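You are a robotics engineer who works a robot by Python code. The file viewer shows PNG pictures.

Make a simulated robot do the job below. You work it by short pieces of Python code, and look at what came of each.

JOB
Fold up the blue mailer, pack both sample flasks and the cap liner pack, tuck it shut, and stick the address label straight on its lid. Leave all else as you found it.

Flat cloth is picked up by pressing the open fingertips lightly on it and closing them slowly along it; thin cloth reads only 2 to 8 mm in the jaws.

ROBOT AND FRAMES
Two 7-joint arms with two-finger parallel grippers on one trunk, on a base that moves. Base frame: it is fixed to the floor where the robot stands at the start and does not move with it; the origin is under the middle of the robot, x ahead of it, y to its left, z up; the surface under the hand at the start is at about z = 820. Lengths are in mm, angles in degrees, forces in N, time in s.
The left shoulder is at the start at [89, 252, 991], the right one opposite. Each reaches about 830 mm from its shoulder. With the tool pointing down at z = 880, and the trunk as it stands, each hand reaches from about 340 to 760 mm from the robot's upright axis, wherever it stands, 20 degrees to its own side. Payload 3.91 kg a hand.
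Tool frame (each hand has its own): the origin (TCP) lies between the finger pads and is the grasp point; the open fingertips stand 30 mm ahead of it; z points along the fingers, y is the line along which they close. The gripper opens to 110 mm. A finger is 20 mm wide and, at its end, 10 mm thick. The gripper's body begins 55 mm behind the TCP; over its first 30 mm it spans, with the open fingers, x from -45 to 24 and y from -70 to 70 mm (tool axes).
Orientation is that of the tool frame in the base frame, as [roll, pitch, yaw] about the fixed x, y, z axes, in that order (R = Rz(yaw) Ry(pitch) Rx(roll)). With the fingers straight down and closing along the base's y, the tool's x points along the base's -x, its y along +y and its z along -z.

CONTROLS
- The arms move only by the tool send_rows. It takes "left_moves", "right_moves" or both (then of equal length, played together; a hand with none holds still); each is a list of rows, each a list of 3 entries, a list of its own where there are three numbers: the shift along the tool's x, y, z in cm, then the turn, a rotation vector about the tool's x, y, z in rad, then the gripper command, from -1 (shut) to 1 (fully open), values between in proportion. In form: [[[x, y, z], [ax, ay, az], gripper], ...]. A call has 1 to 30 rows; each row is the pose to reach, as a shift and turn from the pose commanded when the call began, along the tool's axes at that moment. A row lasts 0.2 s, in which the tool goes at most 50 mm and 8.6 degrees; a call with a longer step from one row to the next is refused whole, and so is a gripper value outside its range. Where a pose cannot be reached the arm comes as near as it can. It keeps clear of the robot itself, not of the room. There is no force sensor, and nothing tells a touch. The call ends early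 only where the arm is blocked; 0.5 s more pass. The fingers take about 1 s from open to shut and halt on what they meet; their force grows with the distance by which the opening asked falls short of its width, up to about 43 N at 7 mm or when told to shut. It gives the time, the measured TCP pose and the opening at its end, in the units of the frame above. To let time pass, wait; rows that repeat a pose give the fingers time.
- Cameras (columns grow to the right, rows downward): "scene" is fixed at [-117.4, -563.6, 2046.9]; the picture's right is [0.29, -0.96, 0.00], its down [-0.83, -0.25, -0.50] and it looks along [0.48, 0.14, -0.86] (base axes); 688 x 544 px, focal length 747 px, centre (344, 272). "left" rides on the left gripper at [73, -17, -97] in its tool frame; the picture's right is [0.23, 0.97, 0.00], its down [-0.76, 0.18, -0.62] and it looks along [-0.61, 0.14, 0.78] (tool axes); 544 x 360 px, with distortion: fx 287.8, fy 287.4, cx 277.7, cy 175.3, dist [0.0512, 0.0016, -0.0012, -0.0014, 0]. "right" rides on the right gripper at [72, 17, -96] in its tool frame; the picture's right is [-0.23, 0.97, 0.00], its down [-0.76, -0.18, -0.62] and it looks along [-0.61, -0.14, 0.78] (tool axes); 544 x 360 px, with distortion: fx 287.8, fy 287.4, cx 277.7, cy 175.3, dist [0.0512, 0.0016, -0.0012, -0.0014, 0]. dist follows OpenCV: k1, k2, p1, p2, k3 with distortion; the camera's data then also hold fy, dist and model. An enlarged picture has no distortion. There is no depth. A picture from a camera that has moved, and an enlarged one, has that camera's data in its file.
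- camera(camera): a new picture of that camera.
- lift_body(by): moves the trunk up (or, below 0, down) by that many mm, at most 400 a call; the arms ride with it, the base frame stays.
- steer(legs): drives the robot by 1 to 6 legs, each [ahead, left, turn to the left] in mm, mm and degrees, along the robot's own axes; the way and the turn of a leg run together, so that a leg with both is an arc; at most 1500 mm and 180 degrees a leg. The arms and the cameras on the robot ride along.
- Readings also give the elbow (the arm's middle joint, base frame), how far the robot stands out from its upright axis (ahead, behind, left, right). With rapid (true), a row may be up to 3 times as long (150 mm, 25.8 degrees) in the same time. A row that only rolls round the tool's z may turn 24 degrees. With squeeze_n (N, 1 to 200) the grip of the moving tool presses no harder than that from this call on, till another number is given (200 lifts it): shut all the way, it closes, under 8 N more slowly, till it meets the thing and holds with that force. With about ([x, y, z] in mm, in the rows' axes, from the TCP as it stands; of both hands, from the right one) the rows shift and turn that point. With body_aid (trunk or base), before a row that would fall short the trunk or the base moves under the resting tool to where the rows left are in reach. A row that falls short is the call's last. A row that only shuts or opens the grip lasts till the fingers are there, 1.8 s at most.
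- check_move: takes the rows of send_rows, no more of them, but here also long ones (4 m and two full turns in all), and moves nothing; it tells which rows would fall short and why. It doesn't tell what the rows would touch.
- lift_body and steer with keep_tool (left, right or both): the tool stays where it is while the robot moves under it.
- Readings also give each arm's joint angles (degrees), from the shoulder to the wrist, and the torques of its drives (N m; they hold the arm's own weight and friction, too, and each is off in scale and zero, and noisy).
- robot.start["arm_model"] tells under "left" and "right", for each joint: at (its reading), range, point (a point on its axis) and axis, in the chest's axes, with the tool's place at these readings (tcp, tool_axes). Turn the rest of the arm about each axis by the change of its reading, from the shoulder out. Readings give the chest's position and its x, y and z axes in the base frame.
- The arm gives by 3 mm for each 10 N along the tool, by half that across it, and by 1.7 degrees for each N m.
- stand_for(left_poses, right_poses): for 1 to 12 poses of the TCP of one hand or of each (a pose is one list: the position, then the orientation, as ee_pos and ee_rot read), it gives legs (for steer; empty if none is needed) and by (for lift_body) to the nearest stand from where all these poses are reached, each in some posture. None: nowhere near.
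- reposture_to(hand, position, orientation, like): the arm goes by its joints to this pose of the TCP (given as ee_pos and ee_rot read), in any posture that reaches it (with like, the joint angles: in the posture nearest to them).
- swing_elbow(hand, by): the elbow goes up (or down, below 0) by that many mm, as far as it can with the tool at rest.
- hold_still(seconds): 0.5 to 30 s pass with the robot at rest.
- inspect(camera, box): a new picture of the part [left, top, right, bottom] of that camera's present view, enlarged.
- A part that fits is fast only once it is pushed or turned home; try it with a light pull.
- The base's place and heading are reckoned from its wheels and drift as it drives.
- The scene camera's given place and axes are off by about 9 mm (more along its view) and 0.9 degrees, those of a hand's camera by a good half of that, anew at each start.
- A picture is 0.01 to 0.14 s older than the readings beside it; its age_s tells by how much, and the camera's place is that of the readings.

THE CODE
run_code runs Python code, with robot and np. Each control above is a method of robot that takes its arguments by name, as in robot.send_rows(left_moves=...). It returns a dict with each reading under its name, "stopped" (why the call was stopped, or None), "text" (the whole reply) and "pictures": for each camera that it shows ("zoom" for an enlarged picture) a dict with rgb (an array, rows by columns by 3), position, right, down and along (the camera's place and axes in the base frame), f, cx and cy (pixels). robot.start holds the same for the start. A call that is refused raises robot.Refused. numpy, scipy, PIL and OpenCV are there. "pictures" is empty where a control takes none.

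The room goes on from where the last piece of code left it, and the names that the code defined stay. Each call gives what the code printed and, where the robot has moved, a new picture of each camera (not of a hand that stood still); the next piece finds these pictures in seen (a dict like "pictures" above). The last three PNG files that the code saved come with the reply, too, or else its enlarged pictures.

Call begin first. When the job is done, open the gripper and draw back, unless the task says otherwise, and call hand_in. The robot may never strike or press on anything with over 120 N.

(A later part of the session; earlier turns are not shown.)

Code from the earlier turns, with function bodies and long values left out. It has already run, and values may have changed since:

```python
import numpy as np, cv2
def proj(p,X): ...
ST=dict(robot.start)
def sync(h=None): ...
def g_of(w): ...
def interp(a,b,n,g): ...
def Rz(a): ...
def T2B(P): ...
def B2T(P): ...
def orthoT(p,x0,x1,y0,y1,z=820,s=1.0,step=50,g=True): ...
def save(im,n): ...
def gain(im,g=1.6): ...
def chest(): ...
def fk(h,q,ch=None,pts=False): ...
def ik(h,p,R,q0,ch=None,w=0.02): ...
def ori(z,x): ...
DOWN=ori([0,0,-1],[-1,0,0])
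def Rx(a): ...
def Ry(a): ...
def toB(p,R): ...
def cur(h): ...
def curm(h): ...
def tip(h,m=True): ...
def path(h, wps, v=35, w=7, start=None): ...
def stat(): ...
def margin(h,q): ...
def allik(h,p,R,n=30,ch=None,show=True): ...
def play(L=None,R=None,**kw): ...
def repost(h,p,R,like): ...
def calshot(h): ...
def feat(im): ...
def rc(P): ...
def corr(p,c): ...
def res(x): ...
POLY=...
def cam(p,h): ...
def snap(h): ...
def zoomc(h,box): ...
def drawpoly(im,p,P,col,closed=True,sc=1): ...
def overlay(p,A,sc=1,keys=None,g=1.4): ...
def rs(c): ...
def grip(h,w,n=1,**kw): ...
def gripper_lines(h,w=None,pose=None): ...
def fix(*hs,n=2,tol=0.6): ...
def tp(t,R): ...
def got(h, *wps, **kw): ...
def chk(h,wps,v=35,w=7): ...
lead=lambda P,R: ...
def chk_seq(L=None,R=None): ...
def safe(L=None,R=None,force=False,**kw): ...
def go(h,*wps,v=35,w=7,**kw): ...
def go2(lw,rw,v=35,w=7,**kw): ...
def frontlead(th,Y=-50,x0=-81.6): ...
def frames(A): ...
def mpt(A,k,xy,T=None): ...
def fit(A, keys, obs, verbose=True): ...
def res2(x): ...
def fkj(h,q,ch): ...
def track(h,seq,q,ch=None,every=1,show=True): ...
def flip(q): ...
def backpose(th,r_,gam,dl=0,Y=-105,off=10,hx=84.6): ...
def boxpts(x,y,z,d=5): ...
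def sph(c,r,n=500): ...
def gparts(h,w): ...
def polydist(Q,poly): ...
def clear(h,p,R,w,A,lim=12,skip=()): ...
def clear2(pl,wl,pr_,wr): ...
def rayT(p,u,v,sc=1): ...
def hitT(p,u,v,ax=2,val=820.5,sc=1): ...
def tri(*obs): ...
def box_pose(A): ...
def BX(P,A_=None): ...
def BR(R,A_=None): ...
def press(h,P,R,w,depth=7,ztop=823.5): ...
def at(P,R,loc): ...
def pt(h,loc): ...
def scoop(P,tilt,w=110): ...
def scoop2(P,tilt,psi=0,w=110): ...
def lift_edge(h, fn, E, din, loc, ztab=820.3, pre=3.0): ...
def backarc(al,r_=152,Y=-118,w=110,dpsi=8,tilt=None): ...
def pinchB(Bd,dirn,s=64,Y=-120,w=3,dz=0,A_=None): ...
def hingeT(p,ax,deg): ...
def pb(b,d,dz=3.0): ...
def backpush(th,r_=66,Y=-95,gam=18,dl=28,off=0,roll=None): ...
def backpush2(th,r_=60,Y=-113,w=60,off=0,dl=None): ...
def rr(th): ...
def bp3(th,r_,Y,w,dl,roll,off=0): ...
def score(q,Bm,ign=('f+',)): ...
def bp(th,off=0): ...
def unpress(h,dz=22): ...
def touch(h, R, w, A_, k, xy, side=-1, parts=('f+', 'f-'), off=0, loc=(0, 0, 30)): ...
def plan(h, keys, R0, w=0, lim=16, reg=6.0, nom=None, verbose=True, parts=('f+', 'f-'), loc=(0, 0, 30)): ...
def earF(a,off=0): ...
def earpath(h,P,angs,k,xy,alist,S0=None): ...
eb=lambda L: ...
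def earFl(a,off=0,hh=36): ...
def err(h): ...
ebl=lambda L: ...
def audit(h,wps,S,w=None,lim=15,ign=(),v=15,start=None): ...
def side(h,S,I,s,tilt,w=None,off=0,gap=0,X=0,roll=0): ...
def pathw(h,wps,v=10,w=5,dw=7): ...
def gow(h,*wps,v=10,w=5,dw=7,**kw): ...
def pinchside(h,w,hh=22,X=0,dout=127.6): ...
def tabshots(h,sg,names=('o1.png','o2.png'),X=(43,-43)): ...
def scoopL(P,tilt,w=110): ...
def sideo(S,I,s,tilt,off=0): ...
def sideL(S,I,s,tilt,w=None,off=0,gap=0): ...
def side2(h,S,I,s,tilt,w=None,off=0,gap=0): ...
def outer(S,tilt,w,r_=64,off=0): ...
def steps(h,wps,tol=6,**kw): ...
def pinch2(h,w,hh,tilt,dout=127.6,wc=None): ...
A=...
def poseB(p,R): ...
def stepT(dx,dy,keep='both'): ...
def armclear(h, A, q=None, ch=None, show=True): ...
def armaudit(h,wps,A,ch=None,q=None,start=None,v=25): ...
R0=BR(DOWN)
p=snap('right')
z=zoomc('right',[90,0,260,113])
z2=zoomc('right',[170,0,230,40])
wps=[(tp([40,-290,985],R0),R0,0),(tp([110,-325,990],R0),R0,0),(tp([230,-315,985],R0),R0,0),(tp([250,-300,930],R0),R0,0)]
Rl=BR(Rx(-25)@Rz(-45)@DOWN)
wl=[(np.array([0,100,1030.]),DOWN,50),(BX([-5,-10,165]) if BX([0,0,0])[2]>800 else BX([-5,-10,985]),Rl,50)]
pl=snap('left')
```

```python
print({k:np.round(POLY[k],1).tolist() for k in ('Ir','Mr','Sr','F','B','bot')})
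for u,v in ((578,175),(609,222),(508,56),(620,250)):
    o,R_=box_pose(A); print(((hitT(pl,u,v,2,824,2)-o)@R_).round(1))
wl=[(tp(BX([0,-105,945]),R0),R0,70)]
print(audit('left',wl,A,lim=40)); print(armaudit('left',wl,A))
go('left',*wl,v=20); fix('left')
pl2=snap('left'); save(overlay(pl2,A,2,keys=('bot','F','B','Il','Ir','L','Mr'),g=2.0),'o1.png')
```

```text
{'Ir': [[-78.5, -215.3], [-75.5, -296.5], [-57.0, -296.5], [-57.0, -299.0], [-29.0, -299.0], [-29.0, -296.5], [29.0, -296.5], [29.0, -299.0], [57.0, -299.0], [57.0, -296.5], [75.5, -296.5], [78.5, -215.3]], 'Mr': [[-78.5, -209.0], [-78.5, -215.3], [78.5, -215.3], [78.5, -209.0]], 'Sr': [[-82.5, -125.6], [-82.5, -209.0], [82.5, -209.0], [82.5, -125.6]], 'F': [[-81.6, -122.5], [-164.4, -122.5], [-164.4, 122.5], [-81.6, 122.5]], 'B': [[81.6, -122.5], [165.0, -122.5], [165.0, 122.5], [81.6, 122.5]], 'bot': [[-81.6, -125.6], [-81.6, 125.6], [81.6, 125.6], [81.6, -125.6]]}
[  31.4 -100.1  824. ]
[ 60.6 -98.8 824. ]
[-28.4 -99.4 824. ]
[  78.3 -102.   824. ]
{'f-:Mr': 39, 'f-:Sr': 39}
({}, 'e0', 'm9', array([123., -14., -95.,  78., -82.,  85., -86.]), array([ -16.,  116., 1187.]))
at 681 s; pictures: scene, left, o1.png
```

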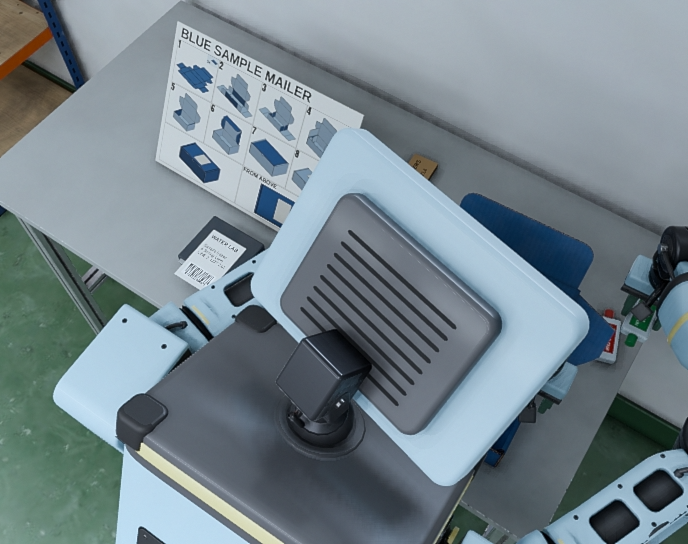

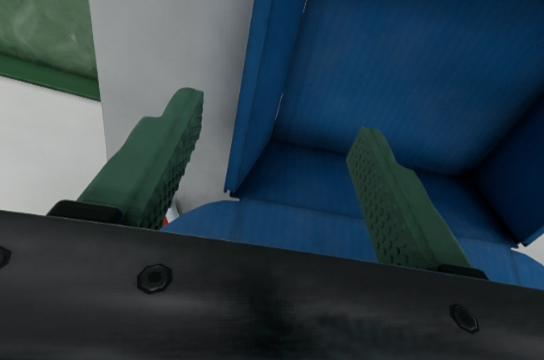

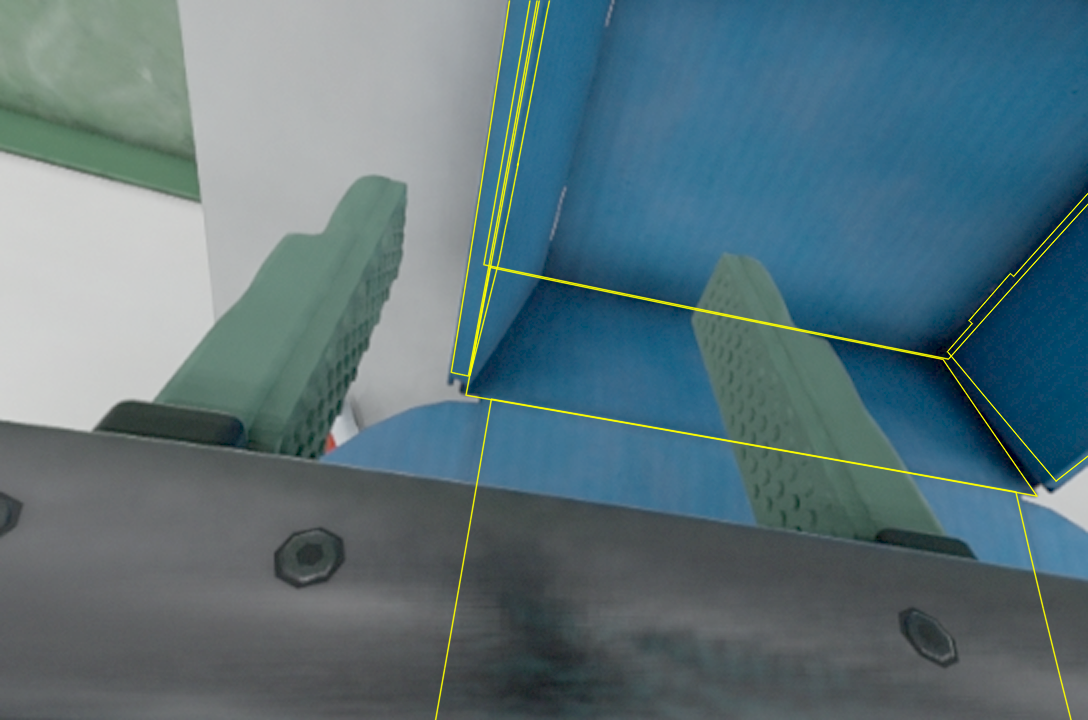

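```python
def pz(w,hh,wc=None,dout=128.5,sg=-1,X=0): return (tp(BX([X,sg*(dout-max(w,10)/2),822.5+hh]),R0),R0,w if wc is None else wc)
wl=[(tp(BX([0,-107,920]),R0),R0,70),(tp(BX([0,-107,850]),R0),R0,70)]
go('left',wl[0],v=15); fix('left'); go('left',wl[1],v=15); print(err('left')); fix('left')
go('left',(tp(BX([0,-107,831]),R0),R0,70),v=6); print(err('left'))
grip('left',70,1,squeeze_n=35)
ok=steps('left',[pz(50,8,dout=133),pz(34,8,dout=130),pz(24,8,dout=129),pz(17,8,dout=128.5)],v=5,dw=4)
z=zoomc('left',[180,0,380,132]); save(gain(z['rgb'],2.2),'o1.png'); stat()
```

```text
[-3.1 -1.2  0.5]
[-0.1 -1.5  0.3]
0 err [0.3 0.3 1.4] w 49.9
1 err [ 1.5  0.6 -0.2] w 34.1
2 err [ 1.3 -0.4  1.3] w 24.2
3 err [ 1.2 -0.2 -0.4] w 16.6
left tcp [   8.4 -205.9  860.1] tip [   8.3 -205.8  830.1] err [ 1.2 -0.2 -0.4] aerr [0.2 0.3 0.2] w 16.6 q [ 101.8  -17.9  -92.6   69.9 -102.9   87.4  -89.2]
right tcp [ 250.3 -300.   961. ] tip [ 250.4 -300.1  931. ] err [0.3 0.  1. ] aerr [-0.2 -0.2 -0. ] w 43.3 q [ 122.5   32.1 -103.    63.1  -80.9   84.2 -152.5]
at 692 s; pictures: scene, left, o1.png
```

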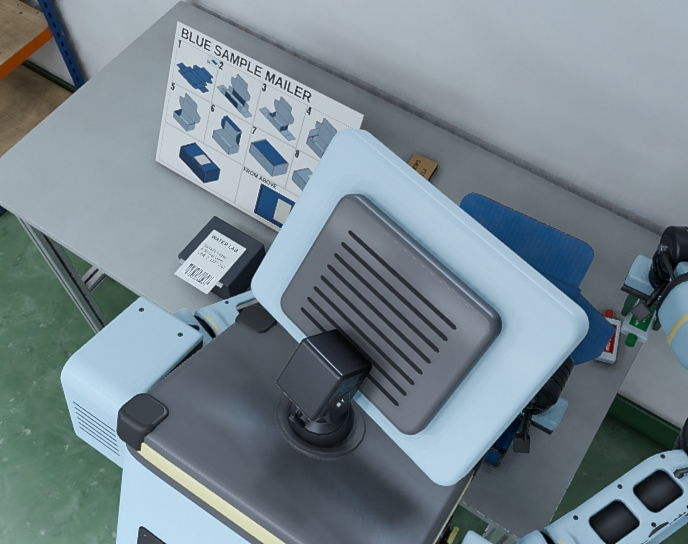

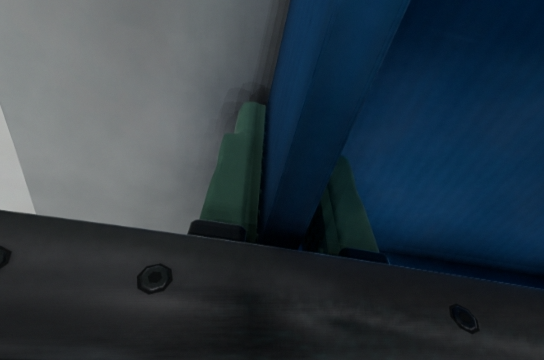

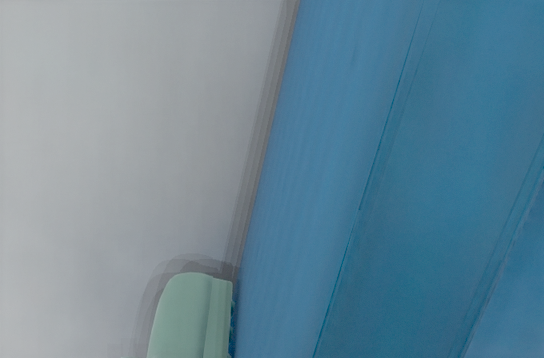

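```python
gow('left',pz(11,8,dout=128),v=5,dw=3); print(err('left'),ST['left_grip_width'])
grip('left',0,4,squeeze_n=35); print(err('left'),ST['left_grip_width'])
grip('left',0,3,squeeze_n=10); print(err('left'),ST['left_grip_width'])
p,R=cur('left')
for dz in (2,4,6):
    go('left',(p-[0,0,dz],R,0),v=2); print(dz,err('left'),tip('left'),ST['left_grip_width'])
grip('left',24,3); print(err('left'),tip('left'))
sync('left')
p,R=cur('left'); go('left',(p+[0,0,5],R,30),v=5); go('left',(p+[0,0,60],R,36),(p+[0,0,112],R,36),v=15)
got('left',(BX([0,-90,945]),R0,90),v=15)
def tabs(h,sg,name='o1.png',X=(43,-43),hw=26):
    pl=snap(h); uv=proj(pl,T2B(mpt(A,'bot',[(x,sg*117.5,1.5) for x in X]))); ims=[]
    for u,v in uv:
        v0=min(max(0,v-hw),359-2*hw); u0=min(max(0,u-1.5*hw),543-3*hw); pzz=zoomc(h,[u0,v0,u0+3*hw,v0+2*hw]); ims.append(cv2.resize(gain(pzz['rgb'],2.2),(544,360)))
    save(np.hstack(ims),name); return pl
pl=tabs('left',-1); save(overlay(pl,A,2,keys=('bot','F','B','Il','Ir','L','Mr'),g=2.0),'o2.png')
```

```text
[ 1.9 -0.9 -0.4] 9.2
[ 1.8 -1.1 -0.4] 8.5
[ 1.8 -1.1 -0.4] 8.5
2 [ 1.8 -1.1  1.6] [   9.1 -209.2  830.1] 8.5
4 [ 1.7 -0.9  3.5] [   9.1 -209.2  830. ] 9.0
6 [ 1.7 -0.9  5.4] [   9.1 -209.2  829.9] 9.1
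[ 2.3 -1.4  0.8] [   9.6 -209.6  825.3]
left hand would fall short: row 4, 5, 6, 7, 8 (row 4: the arm would meet the robot's body; short by 7.0 mm and 0.0 degrees; no clear posture reaches the last pose from here; it does with the base -71.0 mm ahead and -71.0 to the left; it does with the tool turned by [-15.0, 4.0, 0.0] degrees about the base axes; with body_aid the robot looks for a place from which the rows are in reach)
Traceback (most recent call last):
  File "code129", line 9, in <module>
    p,R=cur('left'); go('left',(p+[0,0,5],R,30),v=5); go('left',(p+[0,0,60],R,36),(p+[0,0,112],R,36),v=15)
                                                      ~~^^^^^^^^^^^^^^^^^^^^^^^^^^^^^^^^^^^^^^^^^^^^^^^^^^
  File "code21", line 12, in go
    return safe(**{'L' if h=='left' else 'R':path(h,wps,v,w)},**kw)
  File "code21", line 9, in safe
    if 'short' in t and not force: print(t); raise RuntimeError('not reachable, not moved')
                                             ^^^^^^^^^^^^^^^^^^^^^^^^^^^^^^^^^^^^^^^^^^^^^^
RuntimeError: not reachable, not moved
at 700 s; pictures: scene, left
```

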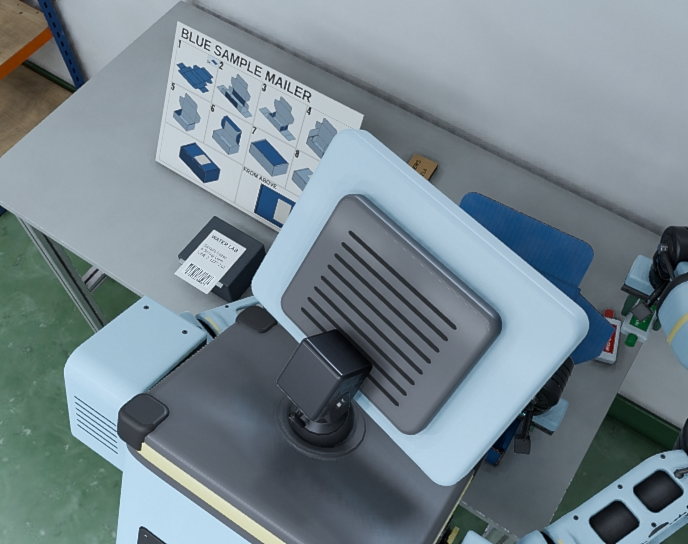

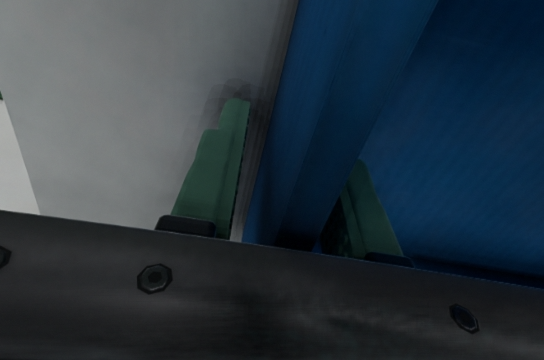

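```python
print(B2T(np.array(ST['left_elbow'])))
p0,R=curm('left')
stepT(-20,-70)
print(curm('left')[0]-p0)
p,R=cur('left'); go('left',(p+[0,0,60],R,36),(p+[0,0,112],R,36),v=15)
got('left',(BX([0,-90,945]),R0,90),v=15)
def tabs(h,sg,name='o1.png',X=(43,-43),hw=26):
    pl=snap(h); uv=proj(pl,T2B(mpt(A,'bot',[(x,sg*117.5,1.5) for x in X]))); ims=[]
    for u,v in uv:
        v0=min(max(0,v-hw),359-2*hw); u0=min(max(0,u-1.5*hw),543-3*hw); pzz=zoomc(h,[u0,v0,u0+3*hw,v0+2*hw]); ims.append(cv2.resize(gain(pzz['rgb'],2.2),(544,360)))
    save(np.hstack(ims),name); return pl
pl=tabs('left',-1); save(overlay(pl,A,2,keys=('bot','F','B','Il','Ir','L','Mr'),g=2.0),'o2.png')
```

```text
[ -36.9   96.8 1050.8]
step -20 -70 t 2.3 None axis [-408.1  -91.6] -16.2 []
[ 2.9 -0.8  0.6]
at 705 s; pictures: scene, left, o1.png, o2.png
```

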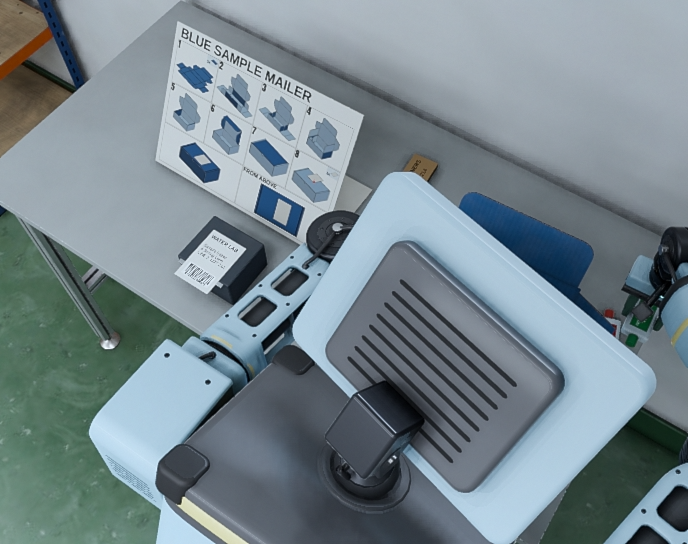

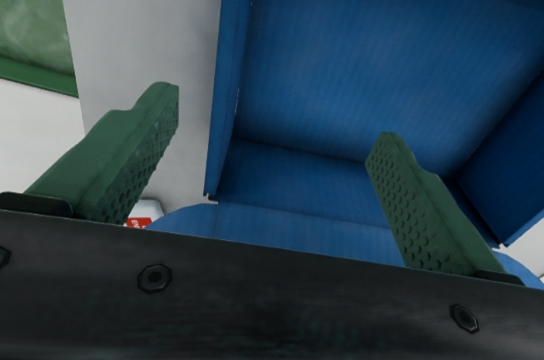

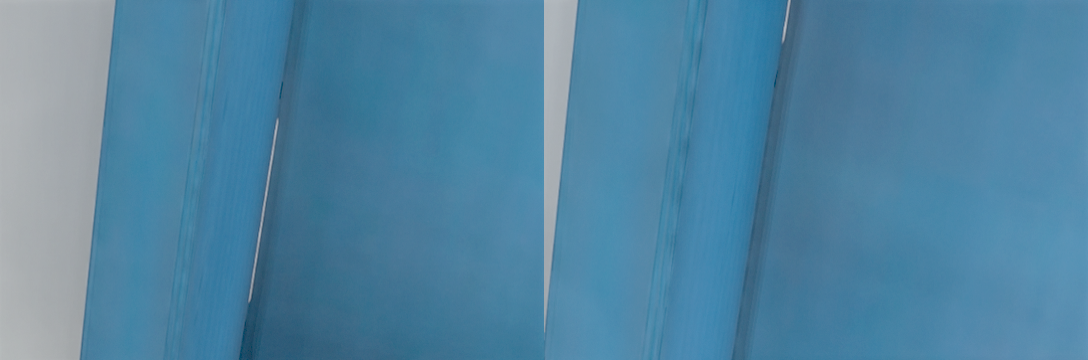

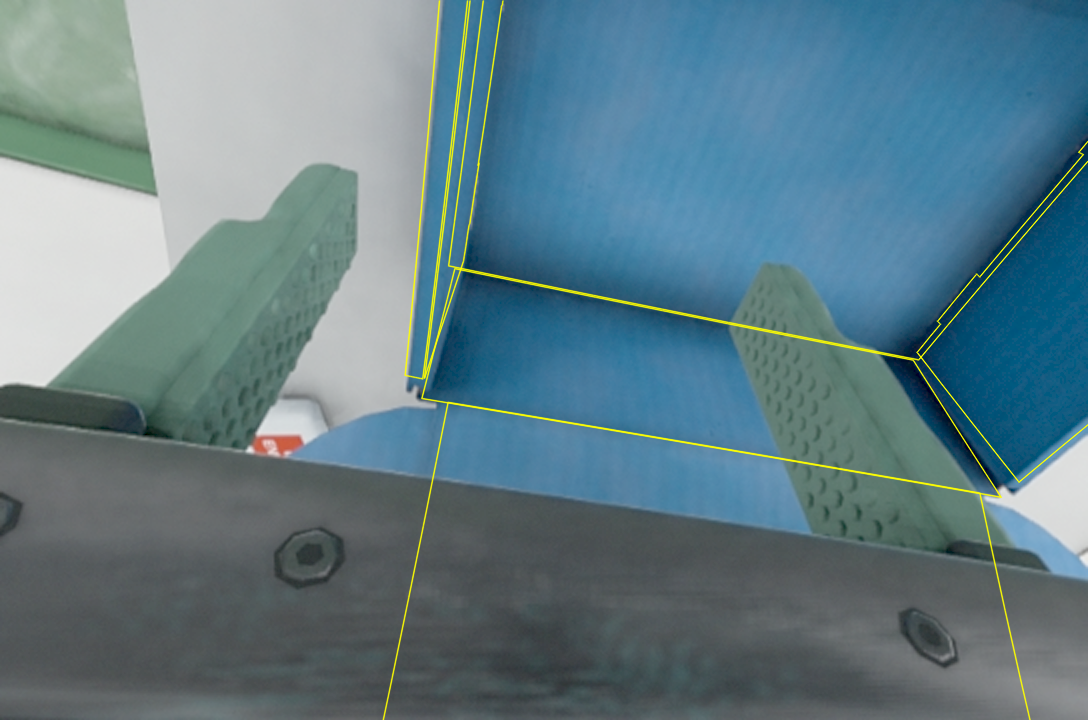

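```python
Rv=BR(Rx(-25)@Rz(-55)@DOWN); Pv=BX([-5,-5,975])
def viewR(name):
    w_=[(Pv,Rv,90)]; print(audit('left',w_,A,lim=25)); go('left',*w_,v=25); return tabs('left',-1,name)
pl=viewR('o1.png')
def presstop(h,sg,X=0,Y=123.5,zs=(912,907,902,897,893),R=None):
    R=R0 if R is None else R
    got(h,(BX([X,sg*Y,945]),R,0),v=25); grip(h,0,3,squeeze_n=20); got(h,(BX([X,sg*Y,922]),R,0),v=12); fix(h)
    for zz in zs:
        got(h,(BX([X,sg*Y,zz]),R,0),v=5); print(zz, tip(h).round(1), err(h))
    got(h,(BX([X,sg*Y,915]),R,0),v=5); got(h,(BX([X,sg*Y,945]),R,0),v=20)
presstop('left',-1)
pl=viewR('o2.png')
```

```text
{}
912 [   7.2 -210.9  911. ] [-0.1 -1.7 -1. ]
907 [   8.4 -211.6  908.1] [ 1.1 -2.4  1.1]
902 [   7.5 -209.4  906.6] [ 0.2 -0.2  4.6]
897 [   7.5 -209.6  906.4] [ 0.2 -0.3  9.4]
893 [   7.5 -209.2  906.2] [ 0.   0.1 13.2]
{}
at 720 s; pictures: scene, left, o1.png, o2.png
```

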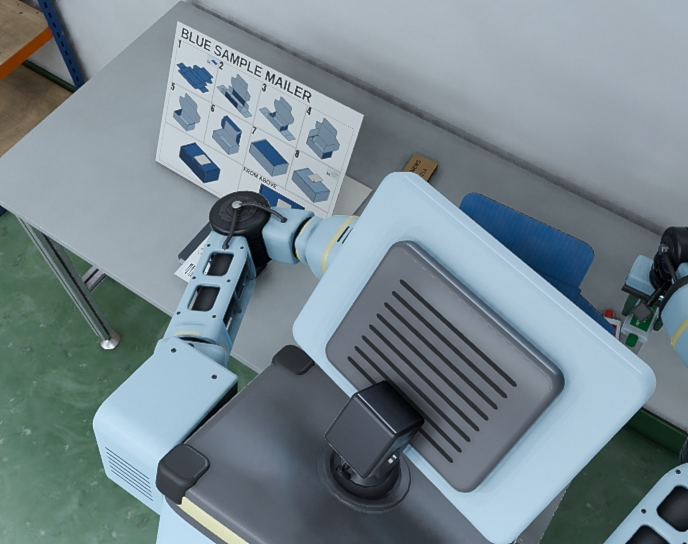

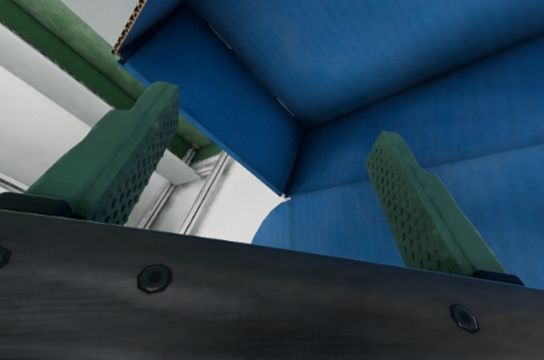

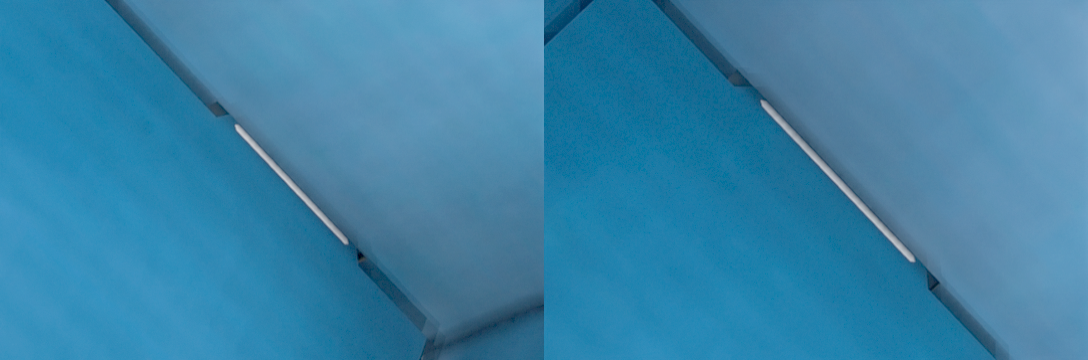

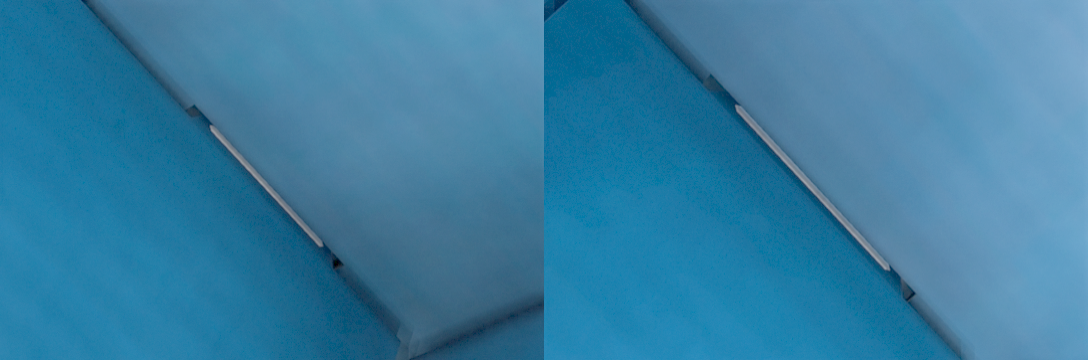

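```python
Rv2=BR(Rx(25)@Rz(55)@DOWN); Pv2=BX([-5,5,975])
w_=[(Pv2,R0,90),(Pv2,Rv2,90)]; print(audit('left',w_,A,lim=25)); go('left',*w_,v=25); pl=tabs('left',1,'o1.png')
stat()
```

```text
{}
left tcp [ -3.9 -83.6 973.9] tip [ -4.6 -71.1 946.6] err [-0.1 -2.5 -1.1] aerr [-0.4  0.1  0.2] w 89.8 q [ 130.1    1.1 -105.2   96.1  -74.9   98.5  -31.3]
right tcp [ 251.1 -299.5  962. ] tip [ 251.2 -299.6  932. ] err [0.  0.3 1.5] aerr [0. 0. 0.] w 43.3 q [ 120.6   21.1 -101.    53.7  -81.1   85.2 -150.5]
at 725 s; pictures: scene, left, o1.png
```

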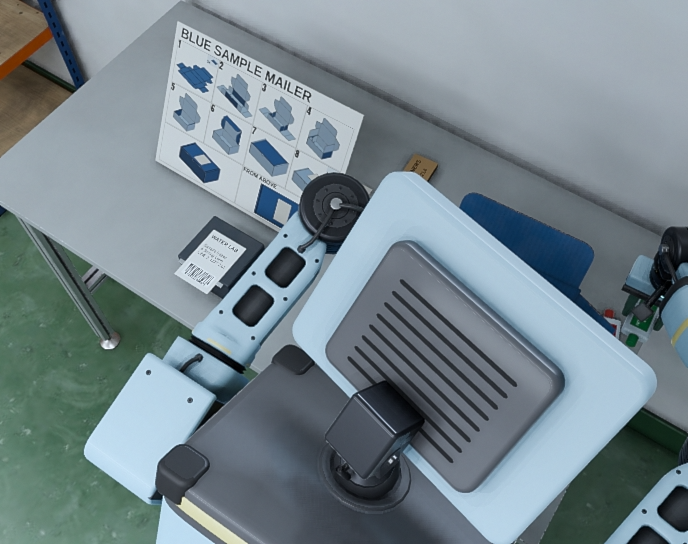

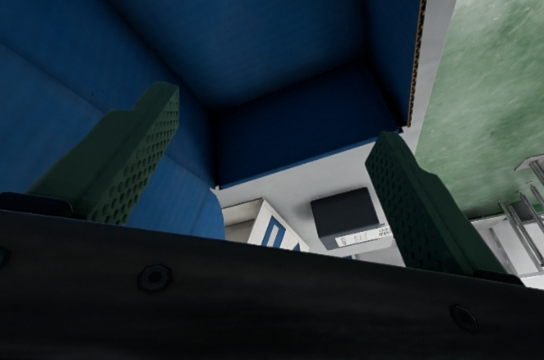

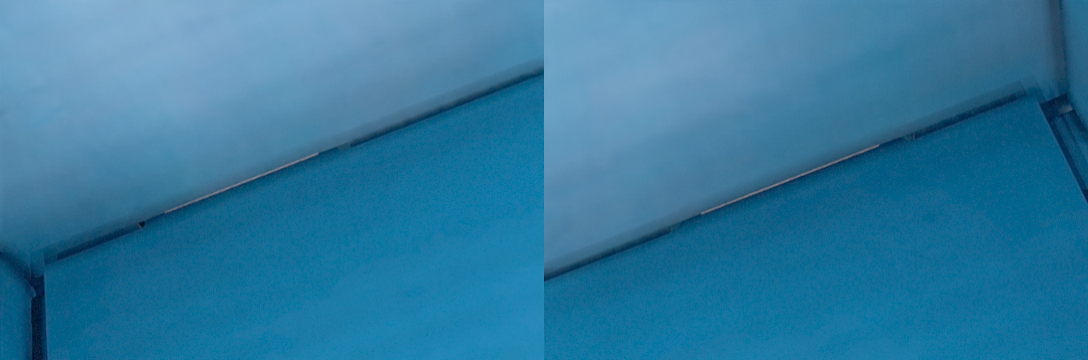

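```python
o,R_=box_pose(A)
for P_,Rq in ((Pv,Rv),(Pv2,Rv2)): print(((P_+Rq@np.array([73,-17,-97])-o)@R_).round())
go('left',(Pv2,R0,90),v=25)
presstop('left',-1,X=-35,Y=122,zs=(910,902,895,890))
presstop('left',-1,X=30,Y=122,zs=(910,902,895,890))
Rv=BR(Rx(-25)@Rz(-58)@DOWN); Pv=BX([-25,8,975]); print(((Pv+Rv@np.array([73,-17,-97])-o)@R_).round())
pl=viewR('o2.png')
```

```text
[ -61.   81. 1042.]
[ -33.  -99. 1034.]
910 [ -27.7 -209.3  911.2] [-0.2  0.2  1.2]
902 [ -28.  -208.8  907. ] [-0.5  0.7  5. ]
895 [ -28.1 -209.4  906.5] [-0.6  0.3 11.5]
890 [ -28.7 -209.3  906.5] [-1.3  0.4 16.5]
910 [  36.8 -205.1  909.2] [-0.5  1.  -0.8]
902 [  37.3 -206.5  906. ] [ 0.  -0.2  4. ]
895 [  37.4 -206.5  905.8] [-0.  -0.1 10.8]
890 [  37.4 -206.8  905.7] [-0.1 -0.3 15.7]
[ -78.   97. 1041.]
{}
at 748 s; pictures: scene, left, o2.png
```

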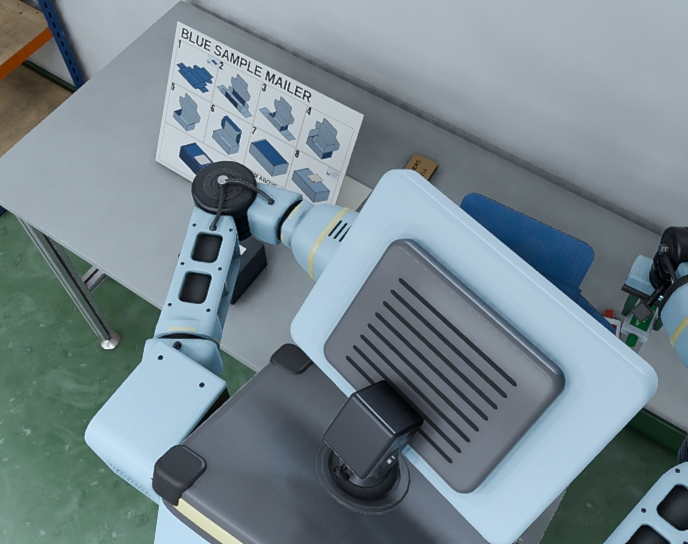

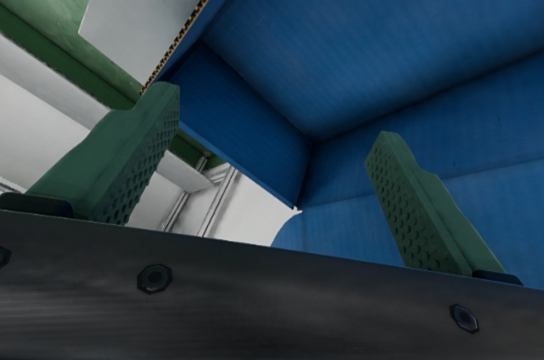

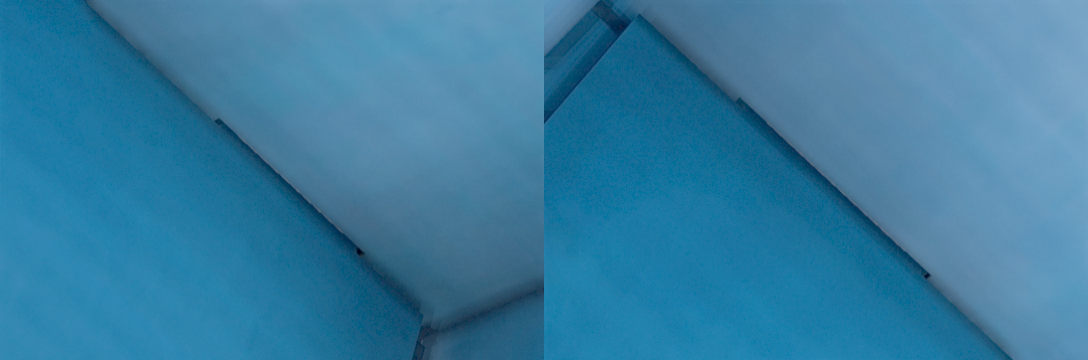

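```python
go('left',(BX([0,40,985]),R0,90),v=25)
presstop('left',1,X=-35,Y=121,zs=(910,902,895,890))
presstop('left',1,X=30,Y=121,zs=(910,902,895,890))
w_=[(Pv2,R0,90),(Pv2,Rv2,90)]; print(audit('left',w_,A,lim=25)); go('left',*w_,v=25); pl=tabs('left',1,'o1.png')
```

```text
910 [-41.4  35.1 909.3] [-2.   1.7 -0.7]
902 [-40.6  33.1 907.7] [-1.3 -0.1  5.7]
895 [-40.5  33.1 907.3] [-1.3 -0.2 12.3]
890 [-41.8  33.6 905.5] [-2.7  0.3 15.5]
910 [ 26.3  35.9 911. ] [ 0.5 -0.7  1. ]
902 [ 24.2  34.9 905.1] [-1.6 -1.7  3.1]
895 [ 24.7  34.1 905.3] [-1.2 -2.4 10.3]
890 [ 24.6  34.2 905.2] [-1.3 -2.4 15.2]
{}
at 773 s; pictures: scene, left, o1.png
```

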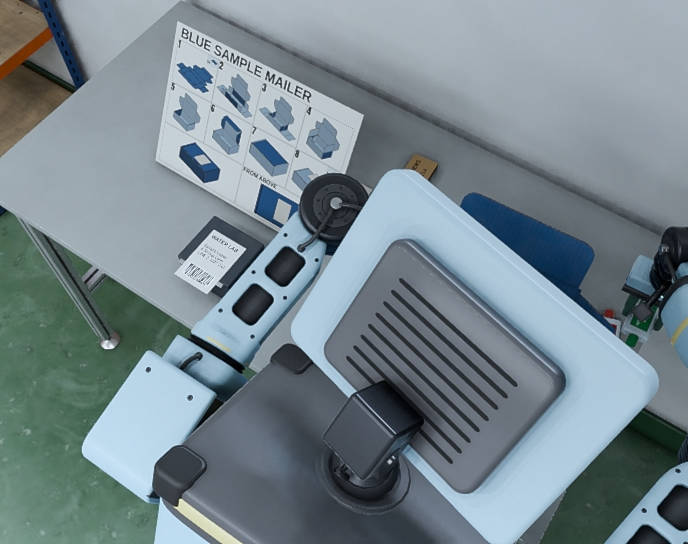

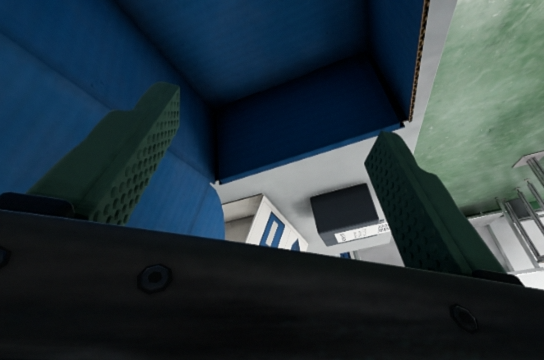

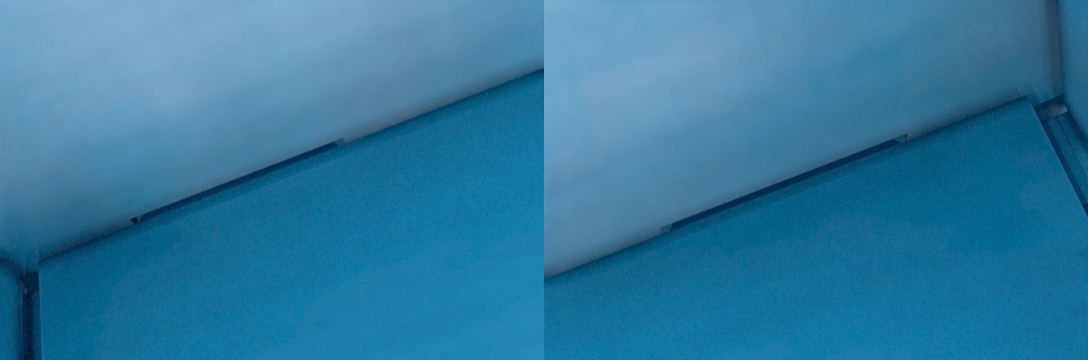

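```python
go('left',(Pv2+[0,30,25],R0,90),(np.array([10,190,1037.]),DOWN,90),v=25)
wps=[(tp([230,-315,985],R0),R0,0),(tp([110,-325,990],R0),R0,0),(tp([40,-290,985],R0),R0,0),(tp(BX([18,-2,950]),R0),R0,0)]
print(audit('right',wps,A,w=44,lim=30)); print(armaudit('right',wps,A))
go('right',*wps,v=20); fix('right')
p=snap('right'); save(overlay(p,A,2,keys=('bot','F','B','Il','Ir','L')),'o1.png'); stat()
```

```text
{'f+:Dr': 18}
({}, 'e0', 'm22', array([125.,  13., -99., 101., -81.,  81., -95.]), array([ -23., -390., 1213.]))
left tcp [  10.3  188.  1036.3] tip [  10.5  187.9 1006.3] err [ 0.3 -2.  -0.7] aerr [-0.1 -0.2  0.6] w 89.2 q [ 125.3   61.7  -90.5  120.9  -81.1   94.9 -120.3]
right tcp [ 18.2 -87.6 979.5] tip [ 18.4 -87.7 949.5] err [-1.3 -0.7 -0.5] aerr [-0.2 -0.3  0.1] w 43.3 q [124.   12.9 -98.7 102.1 -82.5  81.9 -94.5]
at 784 s; pictures: scene, right, left, o1.png
```

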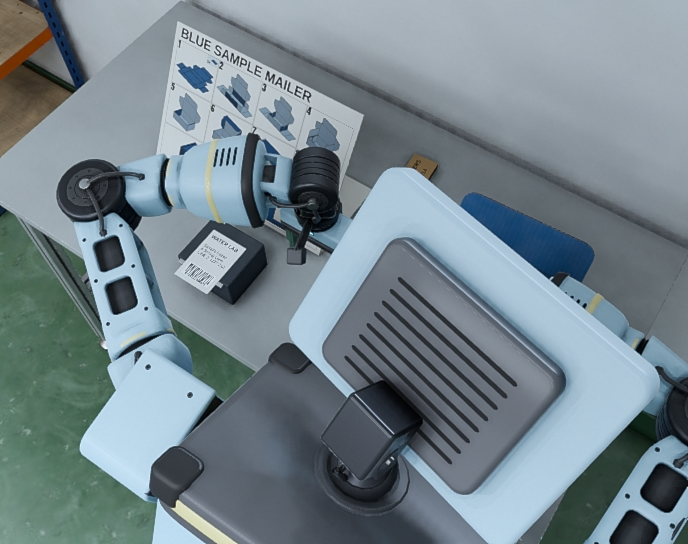

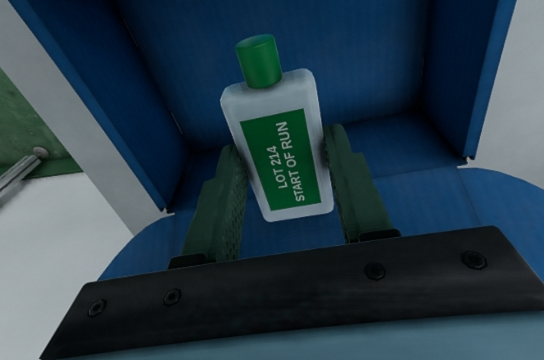

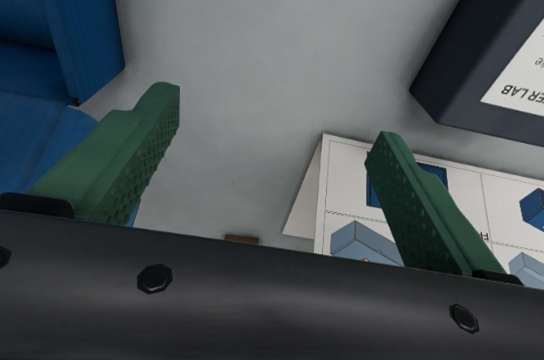

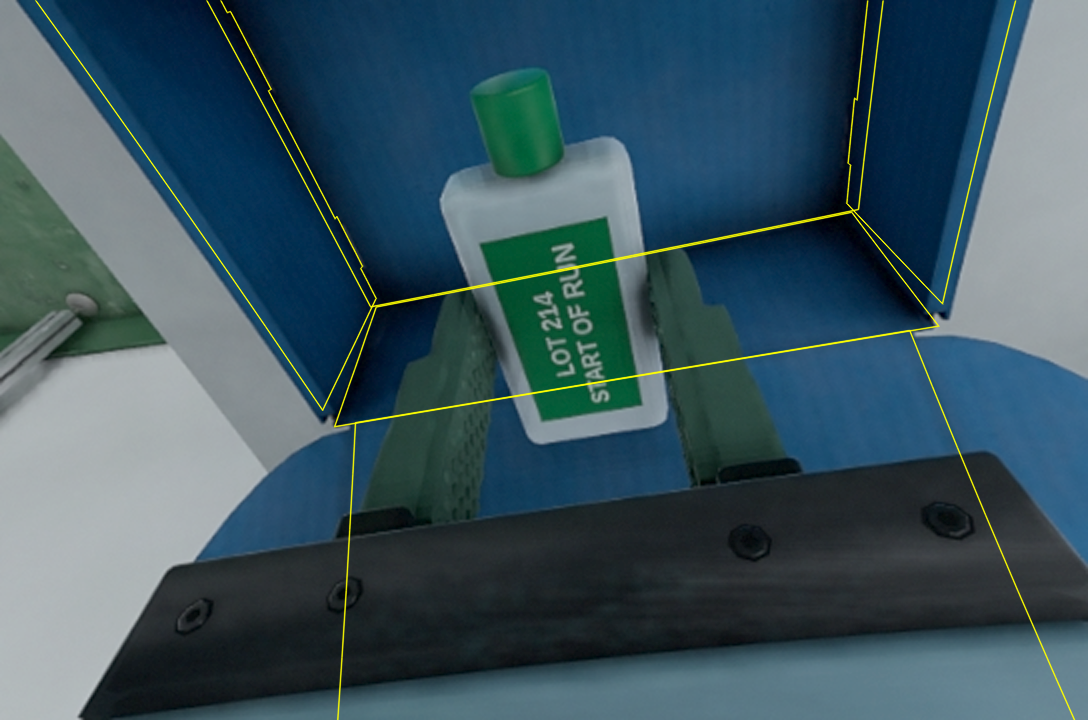

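```python
def place(h,X,Y,R,wopen,z0=836,zmin=823,thr=1.8):
    w_=[(tp(BX([X,Y,900]),R),R,0),(tp(BX([X,Y,z0]),R),R,0)]
    print(audit(h,w_,A,w=wopen,lim=12))
    go(h,w_[0],v=12); fix(h); go(h,w_[1],v=10); fix(h); e0=err(h)[2]; z=z0; last=tip(h)[2]
    while z>zmin:
        z-=2; got(h,(BX([X,Y,z]),R,0),v=3); t=tip(h)[2]; print(z,round(t,1),err(h))
        if err(h)[2]>thr and last-t<0.8: break
        last=t
    sync(h); grip(h,wopen,4); p,Rr=cur(h)
    go(h,(p+[0,0,30],Rr,wopen),v=8); go(h,(p+[0,0,125],Rr,wopen),v=20)
place('right',18,-2,R0,54)
```

```text
{}
834 834.3 [-0.3  0.7  0.3]
832 833.1 [ 0.3 -0.2  1.1]
830 830.8 [1.3 1.1 0.8]
828 828.4 [1.  1.6 0.4]
826 827.1 [0.7 1.  1.1]
824 827.0 [0.7 0.9 3. ]
at 796 s; pictures: scene, right
```

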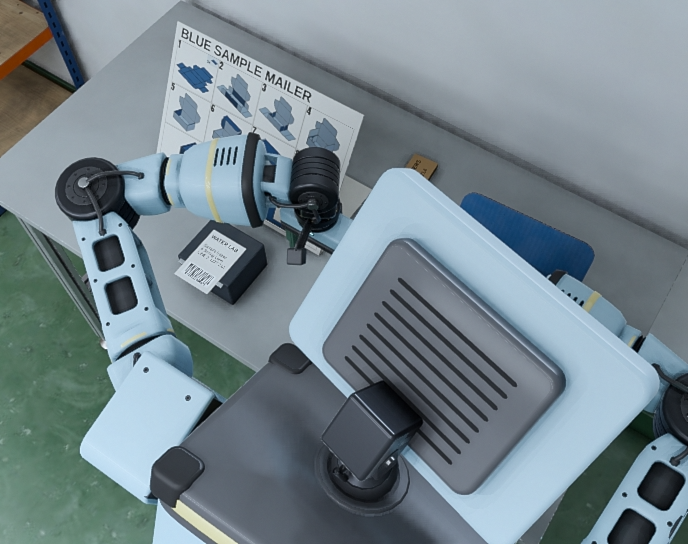

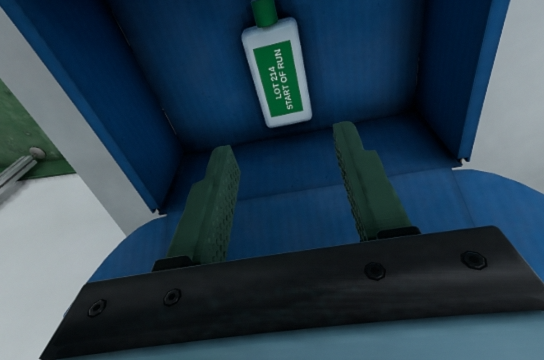

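```python
Rr_=Rz(16.6)@DOWN; Pr=np.array([243.8+1.9,-272.6+0.6,0])
wps=[(tp([40,-290,985],R0),R0,72),(tp([110,-335,990],R0),R0,72),(tp([235,-320,975],R0),R0,72),(tp(Pr+[0,-10,900],Rr_),Rr_,72),(tp(Pr+[0,0,862],Rr_),Rr_,72),(tp(Pr+[0,0,826],Rr_),Rr_,72)]
print(audit('right',wps,A,lim=30)); print(armaudit('right',wps,A))
go('right',*wps[:3],v=25); go('right',*wps[3:5],v=15); fix('right'); stat(); print(armclear('right',A))
p=snap('right'); save(orthoT(p,170,330,-330,-210,z=841,s=3,step=20),'o1.png')
```

```text
{'f+:Dr': 12, 'cam:Dr': -1, 'f+:red': 15, 'f-:red': 14, 'f+:table': 6, 'f-:table': 6}
({'fore:T': 42, 'fore:Dr': 8, 'fore:L': 48}, 'e0', 'm8', array([ 107.,   15.,  -98.,   47.,  -89.,   78., -164.]), array([ -24., -407., 1111.]))
left tcp [   9.3  188.6 1037.2] tip [   9.4  188.5 1007.2] err [-0.7 -1.4  0.2] aerr [-0.1 -0.1  0.5] w 89.2 q [ 127.7   61.7  -93.5  120.9  -80.5   93.6 -120.5]
right tcp [ 244.5 -271.7  893.3] tip [ 244.6 -271.6  863.3] err [-1.2  0.3  1.3] aerr [ 0.  -0.1 -0.1] w 72.2 q [ 111.1   17.1  -99.9   51.   -85.7   79.5 -162.4]
{'fore:L': 55, 'fore:T': 40, 'fore:Dr': 34}
at 804 s; pictures: scene, right, o1.png
```

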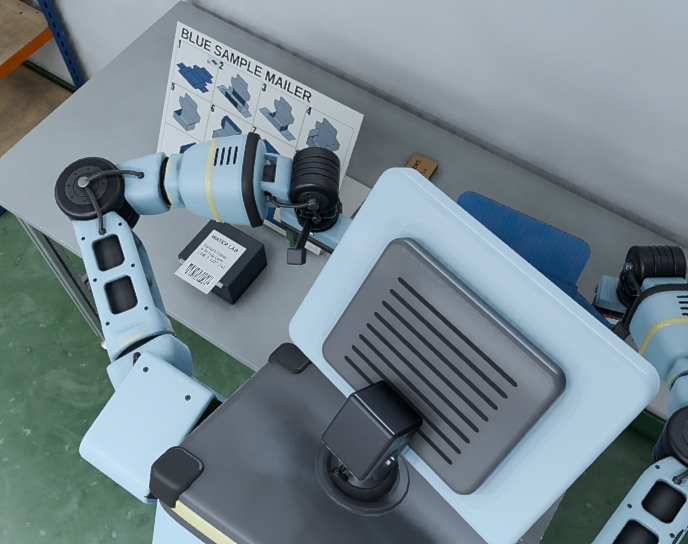

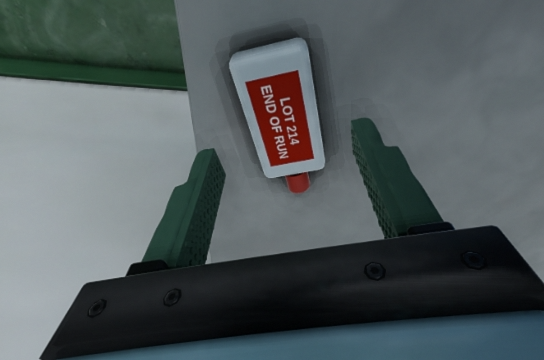

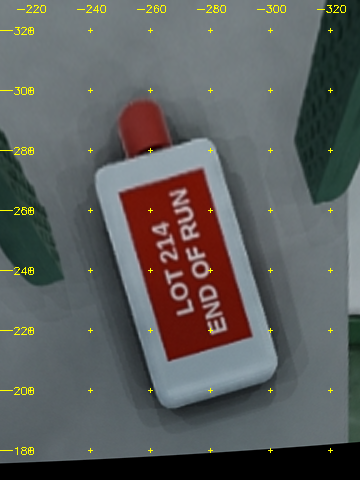

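```python
print(clear('right',*curm('right'),72,A,lim=40))
print(clear('right',tp(Pr+[0,0,826],Rr_),Rr_,72,A,lim=40))
print(clear('right',tp(Pr+[0,-10,900],Rr_),Rr_,72,A,lim=40))
ps=zoomc('scene',[440,170,688,380]); save(overlay(ps,A,1,keys=('L','T','Dr','Dl')),'o1.png')
```

```text
{'f+:red': 27, 'f-:red': 26, 'cam:Dr': -1}
{'f+:table': 6, 'f+:red': 15, 'f-:table': 6, 'f-:red': 14, 'cam:Dr': 2, 'wrist:Dr': 39}
{'cam:Dr': 3}
at 804 s; pictures: o1.png
```

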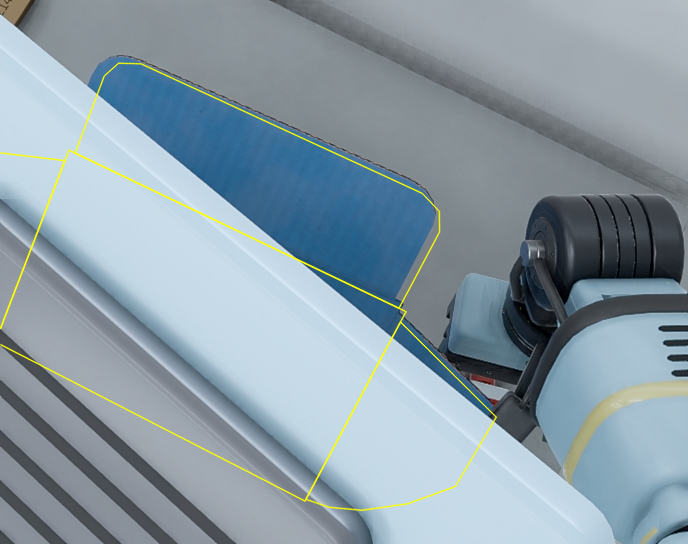

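```python
def gsafe(h,wps,w=None,need=6,ign=('table',),aneed=5,**kw):
    a=audit(h,wps,A,w=w,lim=25); b=armaudit(h,wps,A); print(a,b)
    bad=[k for k,v in a.items() if v<need and not any(i in k for i in ign)]+[k for k,v in b[0].items() if v<aneed]
    if bad: raise RuntimeError('too close: %s'%bad)
    return go(h,*wps,**kw)
got('right',(Pr+[20,-35,868],Rr_,72),v=10)
Rr2=Rz(-163.4)@DOWN
gsafe('right',[(tp(Pr+[35,-35,885],Rz(-73)@DOWN),Rz(-73)@DOWN,72)],v=20,w=8)
gsafe('right',[(tp(Pr+[10,-10,880],Rr2),Rr2,72),(tp(Pr+[0,0,865],Rr2),Rr2,72)],v=20,w=8); fix('right')
p=snap('right'); save(orthoT(p,170,330,-330,-210,z=841,s=3,step=20),'o1.png'); save(overlay(p,A,2),'o2.png'); stat(); print(armclear('right',A))
```

```text
{'cam:Dr': 15} ({'fore:Dr': 57}, 'e0', 'm7', array([111.,  10., -96.,  29., -86.,  84., -88.]), array([ -18., -377., 1137.]))
{'f+:red': 24, 'f-:red': 24} ({'fore:Dr': 37, 'fore:T': 42, 'fore:L': 57}, 'e0', 'm31', array([ 112.,   17., -100.,   51.,  -86.,   80.,   17.]), array([ -22., -417., 1135.]))
left tcp [   9.1  188.5 1037.4] tip [   9.2  188.5 1007.4] err [-0.9 -1.5  0.4] aerr [-0.1 -0.2  0.4] w 89.2 q [ 128.3   61.7  -93.1  121.   -80.2   94.  -120.4]
right tcp [ 245.9 -273.1  894. ] tip [ 245.9 -273.2  864. ] err [ 0.2 -1.1 -1. ] aerr [-0.1 -0.  -0.4] w 72.2 q [ 115.2   16.7 -107.8   51.3  -78.4   76.6   17.3]
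{'fore:L': 59, 'fore:T': 43, 'fore:Dr': 41}
at 813 s; pictures: scene, right, o1.png, o2.png
```

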